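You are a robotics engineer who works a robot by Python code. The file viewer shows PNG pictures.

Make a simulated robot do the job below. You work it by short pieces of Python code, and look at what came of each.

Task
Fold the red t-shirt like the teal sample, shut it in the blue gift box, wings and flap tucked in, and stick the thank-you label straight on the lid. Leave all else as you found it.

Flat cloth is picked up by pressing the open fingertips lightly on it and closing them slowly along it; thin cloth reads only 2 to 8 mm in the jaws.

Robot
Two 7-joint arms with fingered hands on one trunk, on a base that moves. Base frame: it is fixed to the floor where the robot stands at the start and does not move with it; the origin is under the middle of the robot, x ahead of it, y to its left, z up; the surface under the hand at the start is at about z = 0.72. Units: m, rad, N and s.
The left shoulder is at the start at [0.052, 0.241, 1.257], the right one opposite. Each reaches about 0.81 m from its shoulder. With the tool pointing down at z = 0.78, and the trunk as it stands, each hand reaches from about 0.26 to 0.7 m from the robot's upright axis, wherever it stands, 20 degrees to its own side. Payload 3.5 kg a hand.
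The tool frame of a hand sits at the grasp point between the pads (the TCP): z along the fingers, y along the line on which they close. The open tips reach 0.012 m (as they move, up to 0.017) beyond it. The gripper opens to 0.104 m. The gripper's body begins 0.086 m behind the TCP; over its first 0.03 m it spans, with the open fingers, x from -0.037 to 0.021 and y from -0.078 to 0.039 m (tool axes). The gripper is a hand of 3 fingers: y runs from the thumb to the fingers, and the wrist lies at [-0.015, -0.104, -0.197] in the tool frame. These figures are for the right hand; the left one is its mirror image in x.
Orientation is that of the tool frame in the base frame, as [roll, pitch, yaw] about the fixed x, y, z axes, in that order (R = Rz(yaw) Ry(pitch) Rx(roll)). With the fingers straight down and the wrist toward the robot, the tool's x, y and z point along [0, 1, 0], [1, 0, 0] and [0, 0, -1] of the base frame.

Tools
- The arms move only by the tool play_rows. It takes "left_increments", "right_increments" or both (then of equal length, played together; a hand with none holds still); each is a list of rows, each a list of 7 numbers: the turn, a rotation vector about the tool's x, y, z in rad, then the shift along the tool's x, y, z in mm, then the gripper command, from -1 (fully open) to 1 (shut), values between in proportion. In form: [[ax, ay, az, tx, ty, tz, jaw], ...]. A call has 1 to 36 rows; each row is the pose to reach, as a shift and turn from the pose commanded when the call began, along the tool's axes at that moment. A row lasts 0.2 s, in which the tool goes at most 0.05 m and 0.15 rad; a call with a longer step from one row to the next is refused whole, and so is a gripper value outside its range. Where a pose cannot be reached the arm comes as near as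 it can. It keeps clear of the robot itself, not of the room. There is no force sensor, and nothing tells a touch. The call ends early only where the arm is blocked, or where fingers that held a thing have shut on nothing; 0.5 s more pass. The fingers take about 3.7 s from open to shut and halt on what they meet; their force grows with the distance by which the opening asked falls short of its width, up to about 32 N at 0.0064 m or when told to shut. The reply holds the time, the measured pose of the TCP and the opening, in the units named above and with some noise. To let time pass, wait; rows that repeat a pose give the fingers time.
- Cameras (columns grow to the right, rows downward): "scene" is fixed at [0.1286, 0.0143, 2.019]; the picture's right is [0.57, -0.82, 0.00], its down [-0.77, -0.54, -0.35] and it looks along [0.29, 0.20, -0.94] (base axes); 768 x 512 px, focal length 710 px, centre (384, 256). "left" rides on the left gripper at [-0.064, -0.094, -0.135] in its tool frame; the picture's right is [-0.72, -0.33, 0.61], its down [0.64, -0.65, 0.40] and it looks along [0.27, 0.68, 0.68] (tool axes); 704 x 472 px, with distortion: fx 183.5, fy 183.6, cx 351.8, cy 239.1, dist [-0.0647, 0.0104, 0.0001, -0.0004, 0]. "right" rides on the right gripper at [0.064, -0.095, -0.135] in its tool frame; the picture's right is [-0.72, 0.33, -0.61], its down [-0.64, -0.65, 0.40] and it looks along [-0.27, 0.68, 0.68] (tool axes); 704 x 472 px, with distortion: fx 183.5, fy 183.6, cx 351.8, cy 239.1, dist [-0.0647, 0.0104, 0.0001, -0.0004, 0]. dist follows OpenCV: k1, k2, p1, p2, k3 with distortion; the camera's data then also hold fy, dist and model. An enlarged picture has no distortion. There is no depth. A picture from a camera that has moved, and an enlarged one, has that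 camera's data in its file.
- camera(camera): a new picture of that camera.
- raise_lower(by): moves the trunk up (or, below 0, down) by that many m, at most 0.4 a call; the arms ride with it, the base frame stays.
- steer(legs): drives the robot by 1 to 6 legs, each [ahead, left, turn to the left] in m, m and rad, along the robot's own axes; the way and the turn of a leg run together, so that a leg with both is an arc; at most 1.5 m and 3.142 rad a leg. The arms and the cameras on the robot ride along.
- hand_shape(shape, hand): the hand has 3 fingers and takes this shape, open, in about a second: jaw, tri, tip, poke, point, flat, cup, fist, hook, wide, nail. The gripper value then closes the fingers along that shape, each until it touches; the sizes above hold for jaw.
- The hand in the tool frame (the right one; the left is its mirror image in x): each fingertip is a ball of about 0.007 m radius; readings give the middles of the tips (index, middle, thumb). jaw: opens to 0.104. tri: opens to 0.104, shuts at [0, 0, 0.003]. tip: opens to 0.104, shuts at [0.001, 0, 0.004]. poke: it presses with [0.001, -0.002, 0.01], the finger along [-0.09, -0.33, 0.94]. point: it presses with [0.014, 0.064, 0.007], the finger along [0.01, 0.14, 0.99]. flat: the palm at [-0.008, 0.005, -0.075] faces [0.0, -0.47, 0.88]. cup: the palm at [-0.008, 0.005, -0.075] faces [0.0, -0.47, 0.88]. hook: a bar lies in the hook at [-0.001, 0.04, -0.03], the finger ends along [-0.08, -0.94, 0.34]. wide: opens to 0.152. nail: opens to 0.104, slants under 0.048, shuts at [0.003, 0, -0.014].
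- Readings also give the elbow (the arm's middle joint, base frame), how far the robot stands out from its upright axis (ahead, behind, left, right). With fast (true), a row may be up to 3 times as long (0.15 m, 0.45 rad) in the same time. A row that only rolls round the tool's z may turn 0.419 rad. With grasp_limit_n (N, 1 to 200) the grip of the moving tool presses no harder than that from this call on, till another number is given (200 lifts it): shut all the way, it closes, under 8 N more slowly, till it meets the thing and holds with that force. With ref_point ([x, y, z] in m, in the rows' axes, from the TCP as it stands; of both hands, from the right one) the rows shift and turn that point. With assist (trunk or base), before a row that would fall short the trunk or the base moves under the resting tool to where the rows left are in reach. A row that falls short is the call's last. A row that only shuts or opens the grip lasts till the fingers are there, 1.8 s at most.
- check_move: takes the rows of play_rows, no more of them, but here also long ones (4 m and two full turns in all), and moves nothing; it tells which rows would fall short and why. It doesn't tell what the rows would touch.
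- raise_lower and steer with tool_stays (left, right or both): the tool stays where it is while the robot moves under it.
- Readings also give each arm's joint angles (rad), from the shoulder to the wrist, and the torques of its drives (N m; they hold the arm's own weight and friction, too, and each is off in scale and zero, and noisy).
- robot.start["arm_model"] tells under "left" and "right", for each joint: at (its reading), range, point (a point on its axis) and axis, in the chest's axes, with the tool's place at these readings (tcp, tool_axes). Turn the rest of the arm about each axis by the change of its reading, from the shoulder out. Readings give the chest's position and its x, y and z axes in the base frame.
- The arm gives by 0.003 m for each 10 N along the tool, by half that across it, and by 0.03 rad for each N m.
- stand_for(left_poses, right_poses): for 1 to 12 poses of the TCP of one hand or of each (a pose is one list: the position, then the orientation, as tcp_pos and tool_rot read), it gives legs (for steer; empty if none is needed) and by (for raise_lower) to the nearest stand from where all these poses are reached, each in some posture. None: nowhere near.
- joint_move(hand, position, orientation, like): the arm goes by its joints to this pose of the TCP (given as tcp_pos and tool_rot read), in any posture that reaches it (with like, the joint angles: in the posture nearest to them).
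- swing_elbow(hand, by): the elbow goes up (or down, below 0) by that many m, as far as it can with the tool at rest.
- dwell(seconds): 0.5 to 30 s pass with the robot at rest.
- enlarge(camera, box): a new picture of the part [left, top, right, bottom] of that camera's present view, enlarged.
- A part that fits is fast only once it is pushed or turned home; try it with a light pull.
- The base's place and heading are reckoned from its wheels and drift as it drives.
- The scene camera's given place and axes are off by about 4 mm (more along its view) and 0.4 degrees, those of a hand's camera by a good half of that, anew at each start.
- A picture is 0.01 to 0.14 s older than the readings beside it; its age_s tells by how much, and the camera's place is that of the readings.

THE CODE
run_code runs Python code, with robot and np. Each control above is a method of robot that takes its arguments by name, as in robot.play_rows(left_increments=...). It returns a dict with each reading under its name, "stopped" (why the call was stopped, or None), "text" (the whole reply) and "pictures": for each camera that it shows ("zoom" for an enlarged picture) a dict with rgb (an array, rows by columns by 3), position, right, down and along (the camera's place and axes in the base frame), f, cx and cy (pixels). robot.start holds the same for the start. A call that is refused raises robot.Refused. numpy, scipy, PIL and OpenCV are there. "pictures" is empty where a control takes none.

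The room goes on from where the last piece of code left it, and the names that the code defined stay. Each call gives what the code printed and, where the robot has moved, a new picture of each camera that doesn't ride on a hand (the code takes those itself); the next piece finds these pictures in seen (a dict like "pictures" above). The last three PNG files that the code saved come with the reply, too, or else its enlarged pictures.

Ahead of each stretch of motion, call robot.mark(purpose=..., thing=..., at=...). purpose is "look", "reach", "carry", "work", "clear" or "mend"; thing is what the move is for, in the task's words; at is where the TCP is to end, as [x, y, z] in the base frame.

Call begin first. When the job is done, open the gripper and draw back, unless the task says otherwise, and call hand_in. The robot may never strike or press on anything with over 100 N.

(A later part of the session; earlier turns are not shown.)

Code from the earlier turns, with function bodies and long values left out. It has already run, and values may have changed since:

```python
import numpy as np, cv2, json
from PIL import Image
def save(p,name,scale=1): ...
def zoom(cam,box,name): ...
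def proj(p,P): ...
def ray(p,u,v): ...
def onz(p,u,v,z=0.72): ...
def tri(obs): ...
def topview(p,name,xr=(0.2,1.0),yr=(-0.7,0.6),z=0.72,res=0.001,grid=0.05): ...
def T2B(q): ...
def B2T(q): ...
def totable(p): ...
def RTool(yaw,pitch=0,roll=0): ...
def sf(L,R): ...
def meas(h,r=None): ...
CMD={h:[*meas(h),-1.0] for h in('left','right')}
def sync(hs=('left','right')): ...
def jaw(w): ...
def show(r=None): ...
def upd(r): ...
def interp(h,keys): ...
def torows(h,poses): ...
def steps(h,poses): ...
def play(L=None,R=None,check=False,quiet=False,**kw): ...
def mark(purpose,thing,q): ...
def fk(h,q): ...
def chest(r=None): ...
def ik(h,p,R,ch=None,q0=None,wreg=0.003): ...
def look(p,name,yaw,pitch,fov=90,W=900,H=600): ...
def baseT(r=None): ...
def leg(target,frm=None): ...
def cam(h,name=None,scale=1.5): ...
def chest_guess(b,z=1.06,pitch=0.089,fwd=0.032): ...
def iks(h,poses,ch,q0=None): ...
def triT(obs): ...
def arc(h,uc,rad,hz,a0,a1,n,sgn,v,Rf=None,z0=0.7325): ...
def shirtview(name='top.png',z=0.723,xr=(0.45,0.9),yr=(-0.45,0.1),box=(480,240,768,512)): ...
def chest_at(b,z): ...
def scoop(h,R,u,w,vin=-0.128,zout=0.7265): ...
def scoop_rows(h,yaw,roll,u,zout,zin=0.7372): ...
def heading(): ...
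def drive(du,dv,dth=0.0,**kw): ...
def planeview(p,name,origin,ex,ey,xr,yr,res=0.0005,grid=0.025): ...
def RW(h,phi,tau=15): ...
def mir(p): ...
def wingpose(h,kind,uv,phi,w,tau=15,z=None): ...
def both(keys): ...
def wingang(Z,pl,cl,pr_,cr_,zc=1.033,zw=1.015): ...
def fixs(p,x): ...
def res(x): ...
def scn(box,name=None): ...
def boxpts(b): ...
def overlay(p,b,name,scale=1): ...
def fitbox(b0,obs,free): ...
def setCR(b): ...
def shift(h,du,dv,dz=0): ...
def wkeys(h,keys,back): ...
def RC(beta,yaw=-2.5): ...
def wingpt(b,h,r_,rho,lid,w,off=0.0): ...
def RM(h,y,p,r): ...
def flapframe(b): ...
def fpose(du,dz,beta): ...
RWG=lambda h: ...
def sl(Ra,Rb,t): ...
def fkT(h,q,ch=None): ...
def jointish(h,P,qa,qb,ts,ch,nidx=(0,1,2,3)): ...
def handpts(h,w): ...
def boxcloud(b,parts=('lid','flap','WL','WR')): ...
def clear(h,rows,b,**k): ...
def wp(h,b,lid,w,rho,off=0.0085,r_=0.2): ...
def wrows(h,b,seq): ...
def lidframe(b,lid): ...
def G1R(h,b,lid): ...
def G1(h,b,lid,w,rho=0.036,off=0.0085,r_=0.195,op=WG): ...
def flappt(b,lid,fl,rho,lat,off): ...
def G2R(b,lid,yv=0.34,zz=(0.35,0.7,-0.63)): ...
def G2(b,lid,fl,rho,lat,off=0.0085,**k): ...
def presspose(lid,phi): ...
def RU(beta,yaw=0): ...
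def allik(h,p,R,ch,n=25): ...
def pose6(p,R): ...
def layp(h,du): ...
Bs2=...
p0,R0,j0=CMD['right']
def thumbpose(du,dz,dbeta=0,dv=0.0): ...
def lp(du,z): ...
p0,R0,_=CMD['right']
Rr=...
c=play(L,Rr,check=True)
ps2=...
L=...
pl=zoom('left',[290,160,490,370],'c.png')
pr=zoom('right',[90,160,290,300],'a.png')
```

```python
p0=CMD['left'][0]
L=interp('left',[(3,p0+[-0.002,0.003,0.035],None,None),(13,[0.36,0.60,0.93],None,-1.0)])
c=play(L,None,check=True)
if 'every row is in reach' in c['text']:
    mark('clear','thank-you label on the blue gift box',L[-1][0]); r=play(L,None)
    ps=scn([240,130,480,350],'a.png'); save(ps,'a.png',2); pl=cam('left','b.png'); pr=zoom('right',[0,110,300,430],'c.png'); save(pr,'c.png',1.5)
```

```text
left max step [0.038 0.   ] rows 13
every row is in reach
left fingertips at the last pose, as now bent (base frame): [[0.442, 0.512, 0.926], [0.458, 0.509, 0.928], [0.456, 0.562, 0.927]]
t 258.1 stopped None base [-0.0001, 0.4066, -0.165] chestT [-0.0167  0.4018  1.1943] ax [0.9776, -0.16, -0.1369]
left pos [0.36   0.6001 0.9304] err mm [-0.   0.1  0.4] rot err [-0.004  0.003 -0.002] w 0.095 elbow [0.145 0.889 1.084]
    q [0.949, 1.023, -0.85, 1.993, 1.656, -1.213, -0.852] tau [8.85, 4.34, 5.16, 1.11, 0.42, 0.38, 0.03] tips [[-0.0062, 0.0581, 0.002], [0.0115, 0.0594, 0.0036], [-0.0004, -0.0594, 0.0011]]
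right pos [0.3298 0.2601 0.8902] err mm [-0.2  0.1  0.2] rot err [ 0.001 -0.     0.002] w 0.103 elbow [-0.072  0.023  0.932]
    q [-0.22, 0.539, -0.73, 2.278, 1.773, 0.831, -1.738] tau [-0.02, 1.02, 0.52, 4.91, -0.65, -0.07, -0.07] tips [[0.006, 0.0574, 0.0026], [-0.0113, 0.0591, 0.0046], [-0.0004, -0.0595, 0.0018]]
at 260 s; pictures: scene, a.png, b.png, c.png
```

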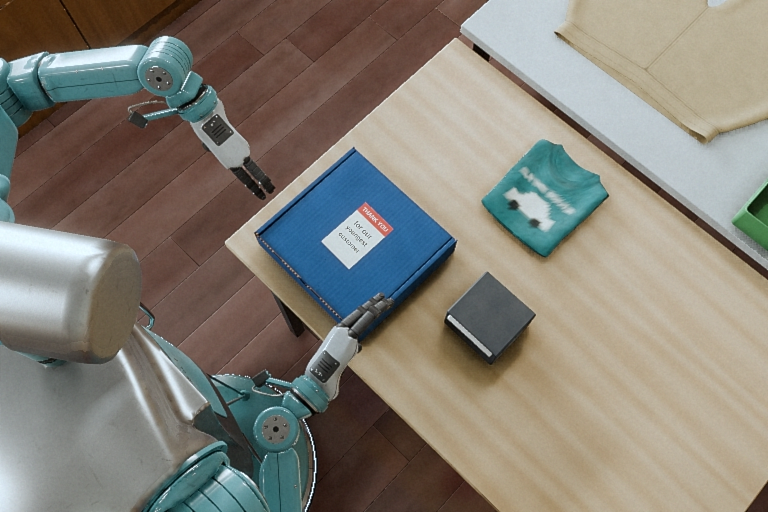

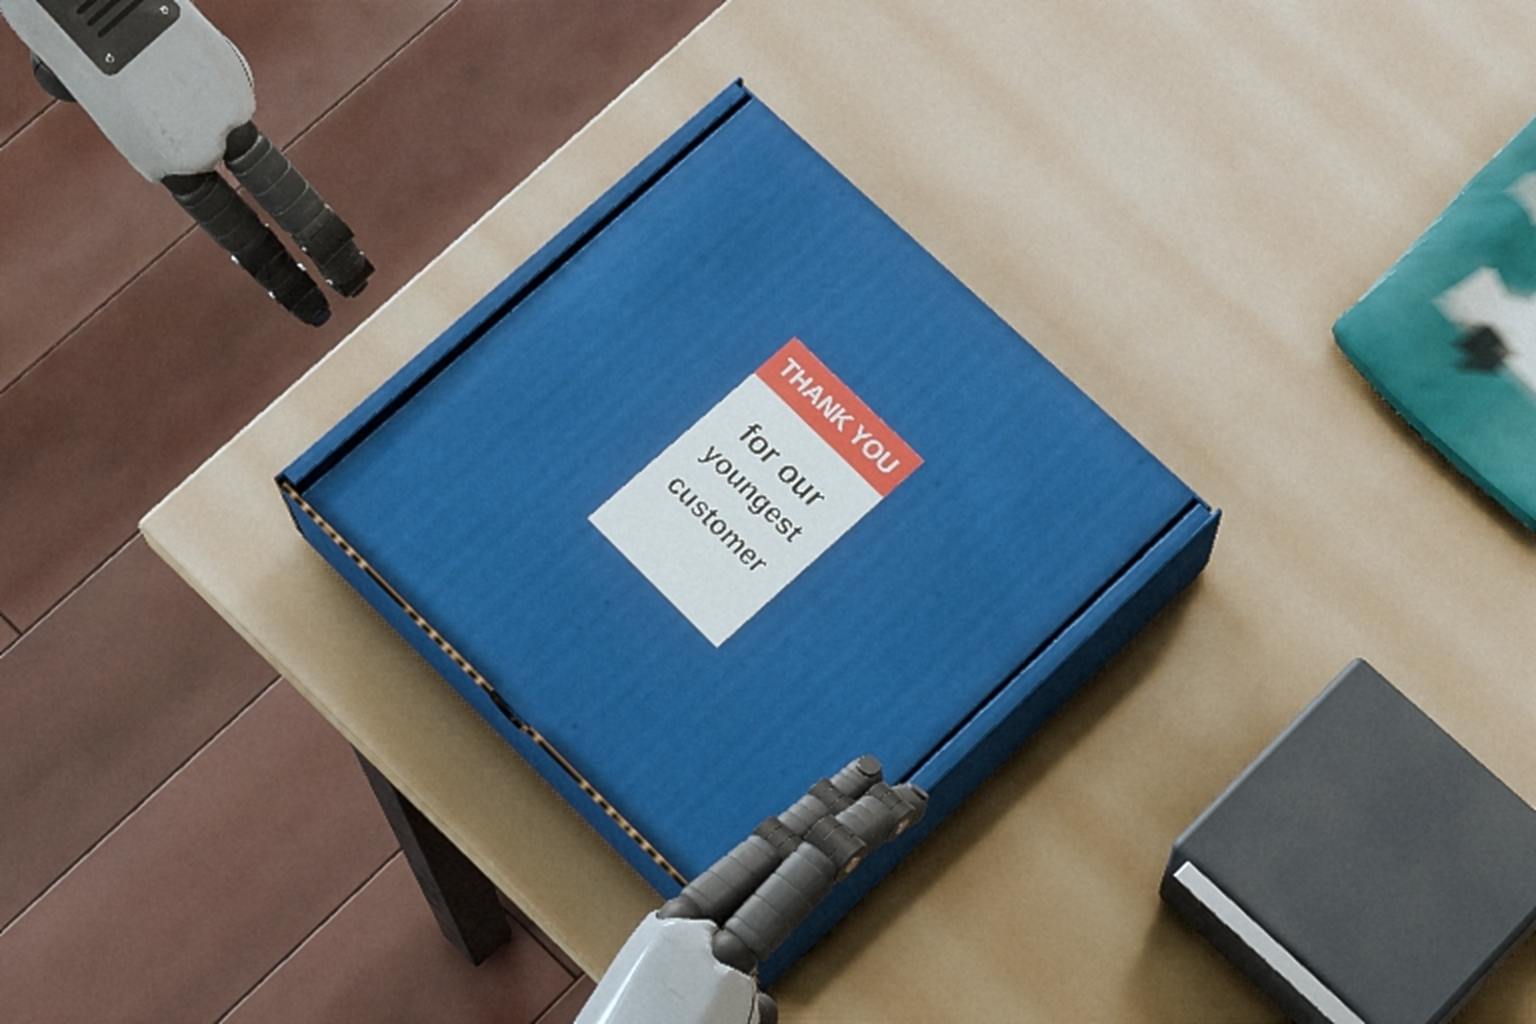

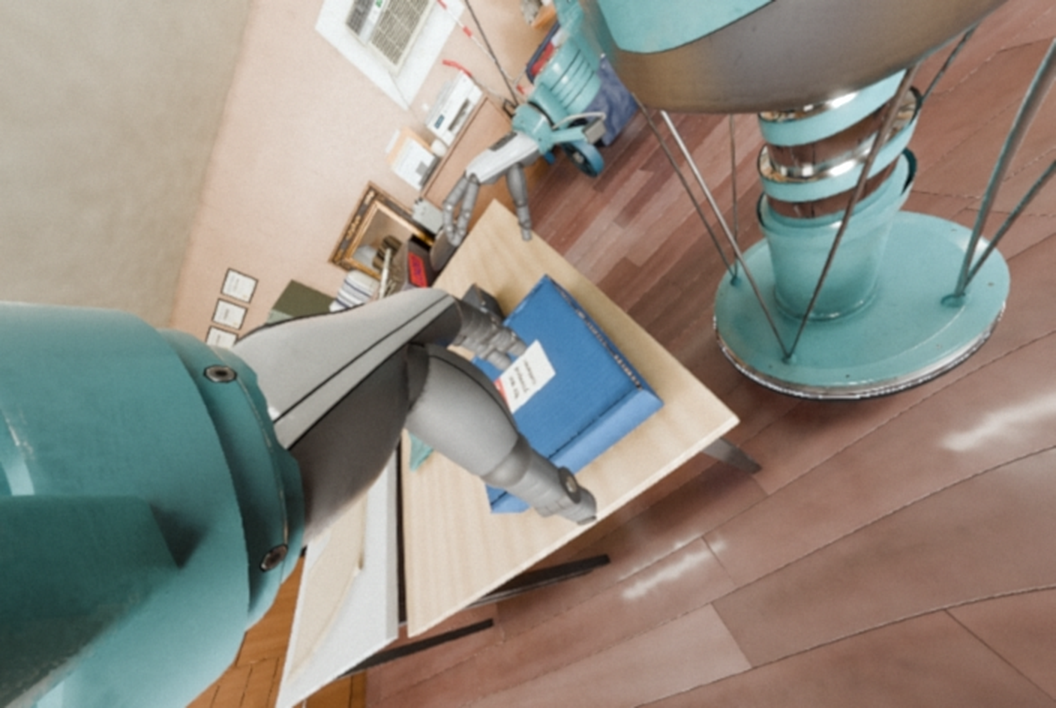

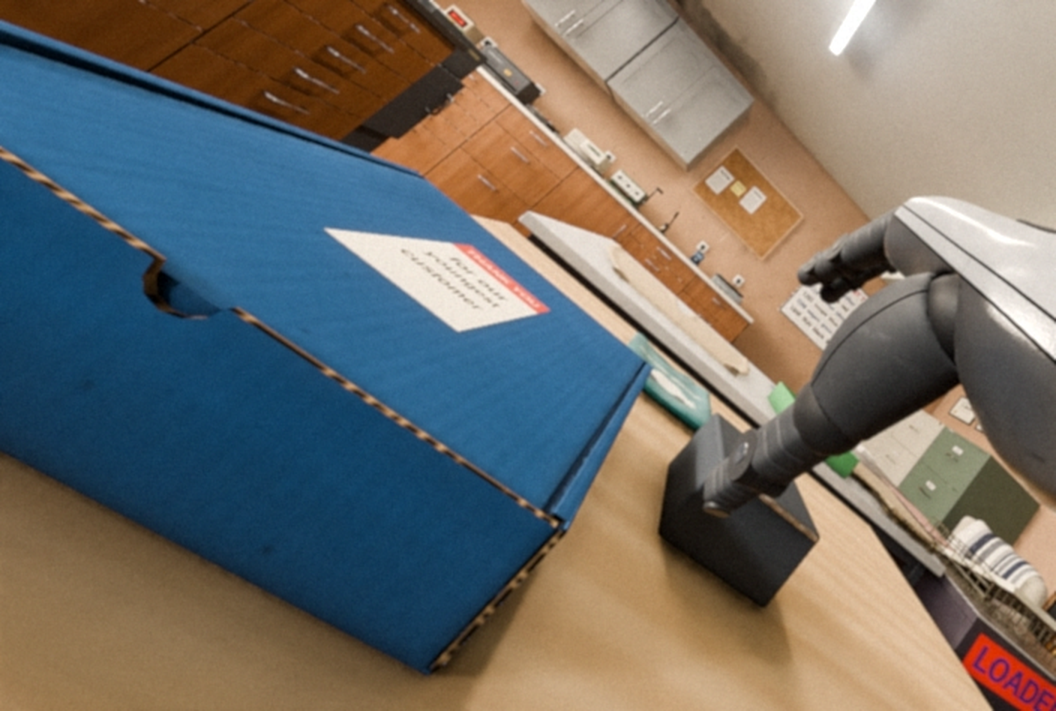

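```python
P=[B2T(onz(ps,u/2,v/2,z)) for u,v,z in((796,337,0.786),(924,461,0.786),(718,648,0.784),(588,518,0.784))]
print(np.round(P,4),'centre',np.round(np.mean(P,0),4))
ang=lambda d:np.degrees(np.arctan2(d[1],d[0]))
print('label yaw',ang(P[0]-P[3]),ang(P[1]-P[2]),ang(P[0]-P[1])-90,ang(P[3]-P[2])-90)
Bf=fitbox(Bs2,[(ps,'FLt',(138,239.5)),(ps,'BRt',(610.5,255.5)),(ps,'BLt',(370,39))],[0,1,2])
now=robot.camera(camera='scene')['pictures']['scene']['rgb']; st=robot.start['pictures']['scene']['rgb']
Image.fromarray(np.vstack([st,now]).astype(np.uint8)).save('a.png')
```

```text
[[0.5141 0.4551 0.786 ]
 [0.5112 0.3792 0.786 ]
 [0.3968 0.3822 0.784 ]
 [0.3993 0.4591 0.784 ]] centre [0.4553 0.4189 0.785 ]
label yaw -1.9970942214296776 -1.5269259176937764 -2.189833231904487 -1.837312503540005
box [ 0.5793  0.418  -0.77    0.     86.     86.     90.    ] res mm [-0.7  0.1  0.9  0.3 -0.1 -0.4]
at 262 s; pictures: a.png
```

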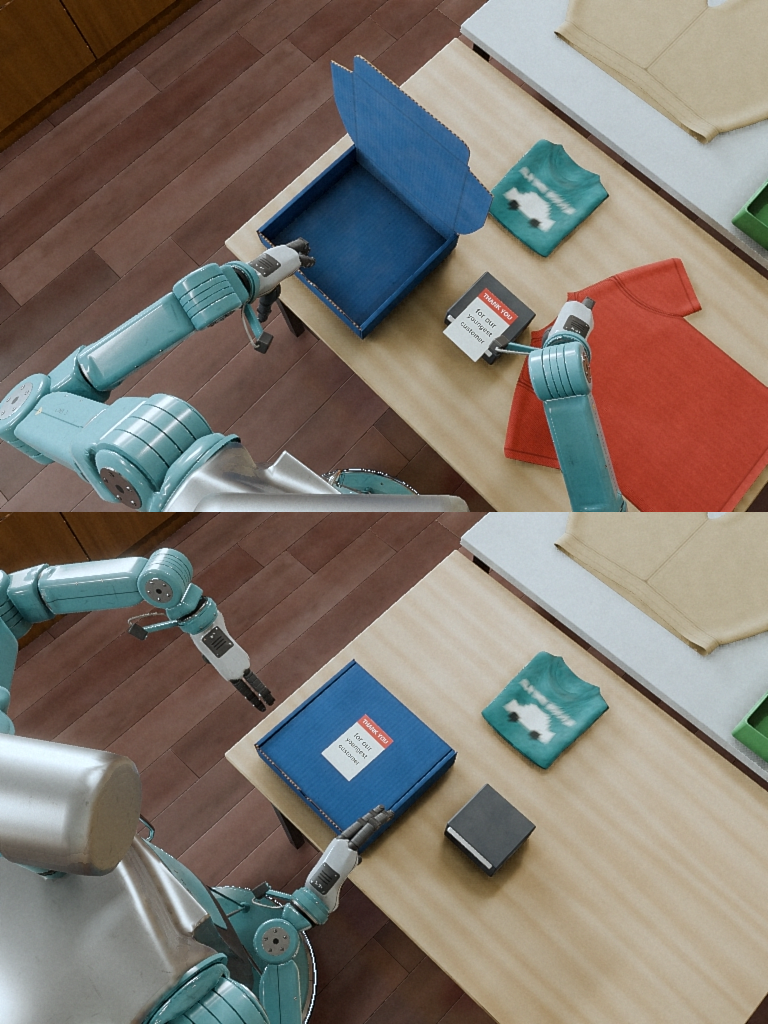

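Request:
hand_in()

```text
Handed in.
```

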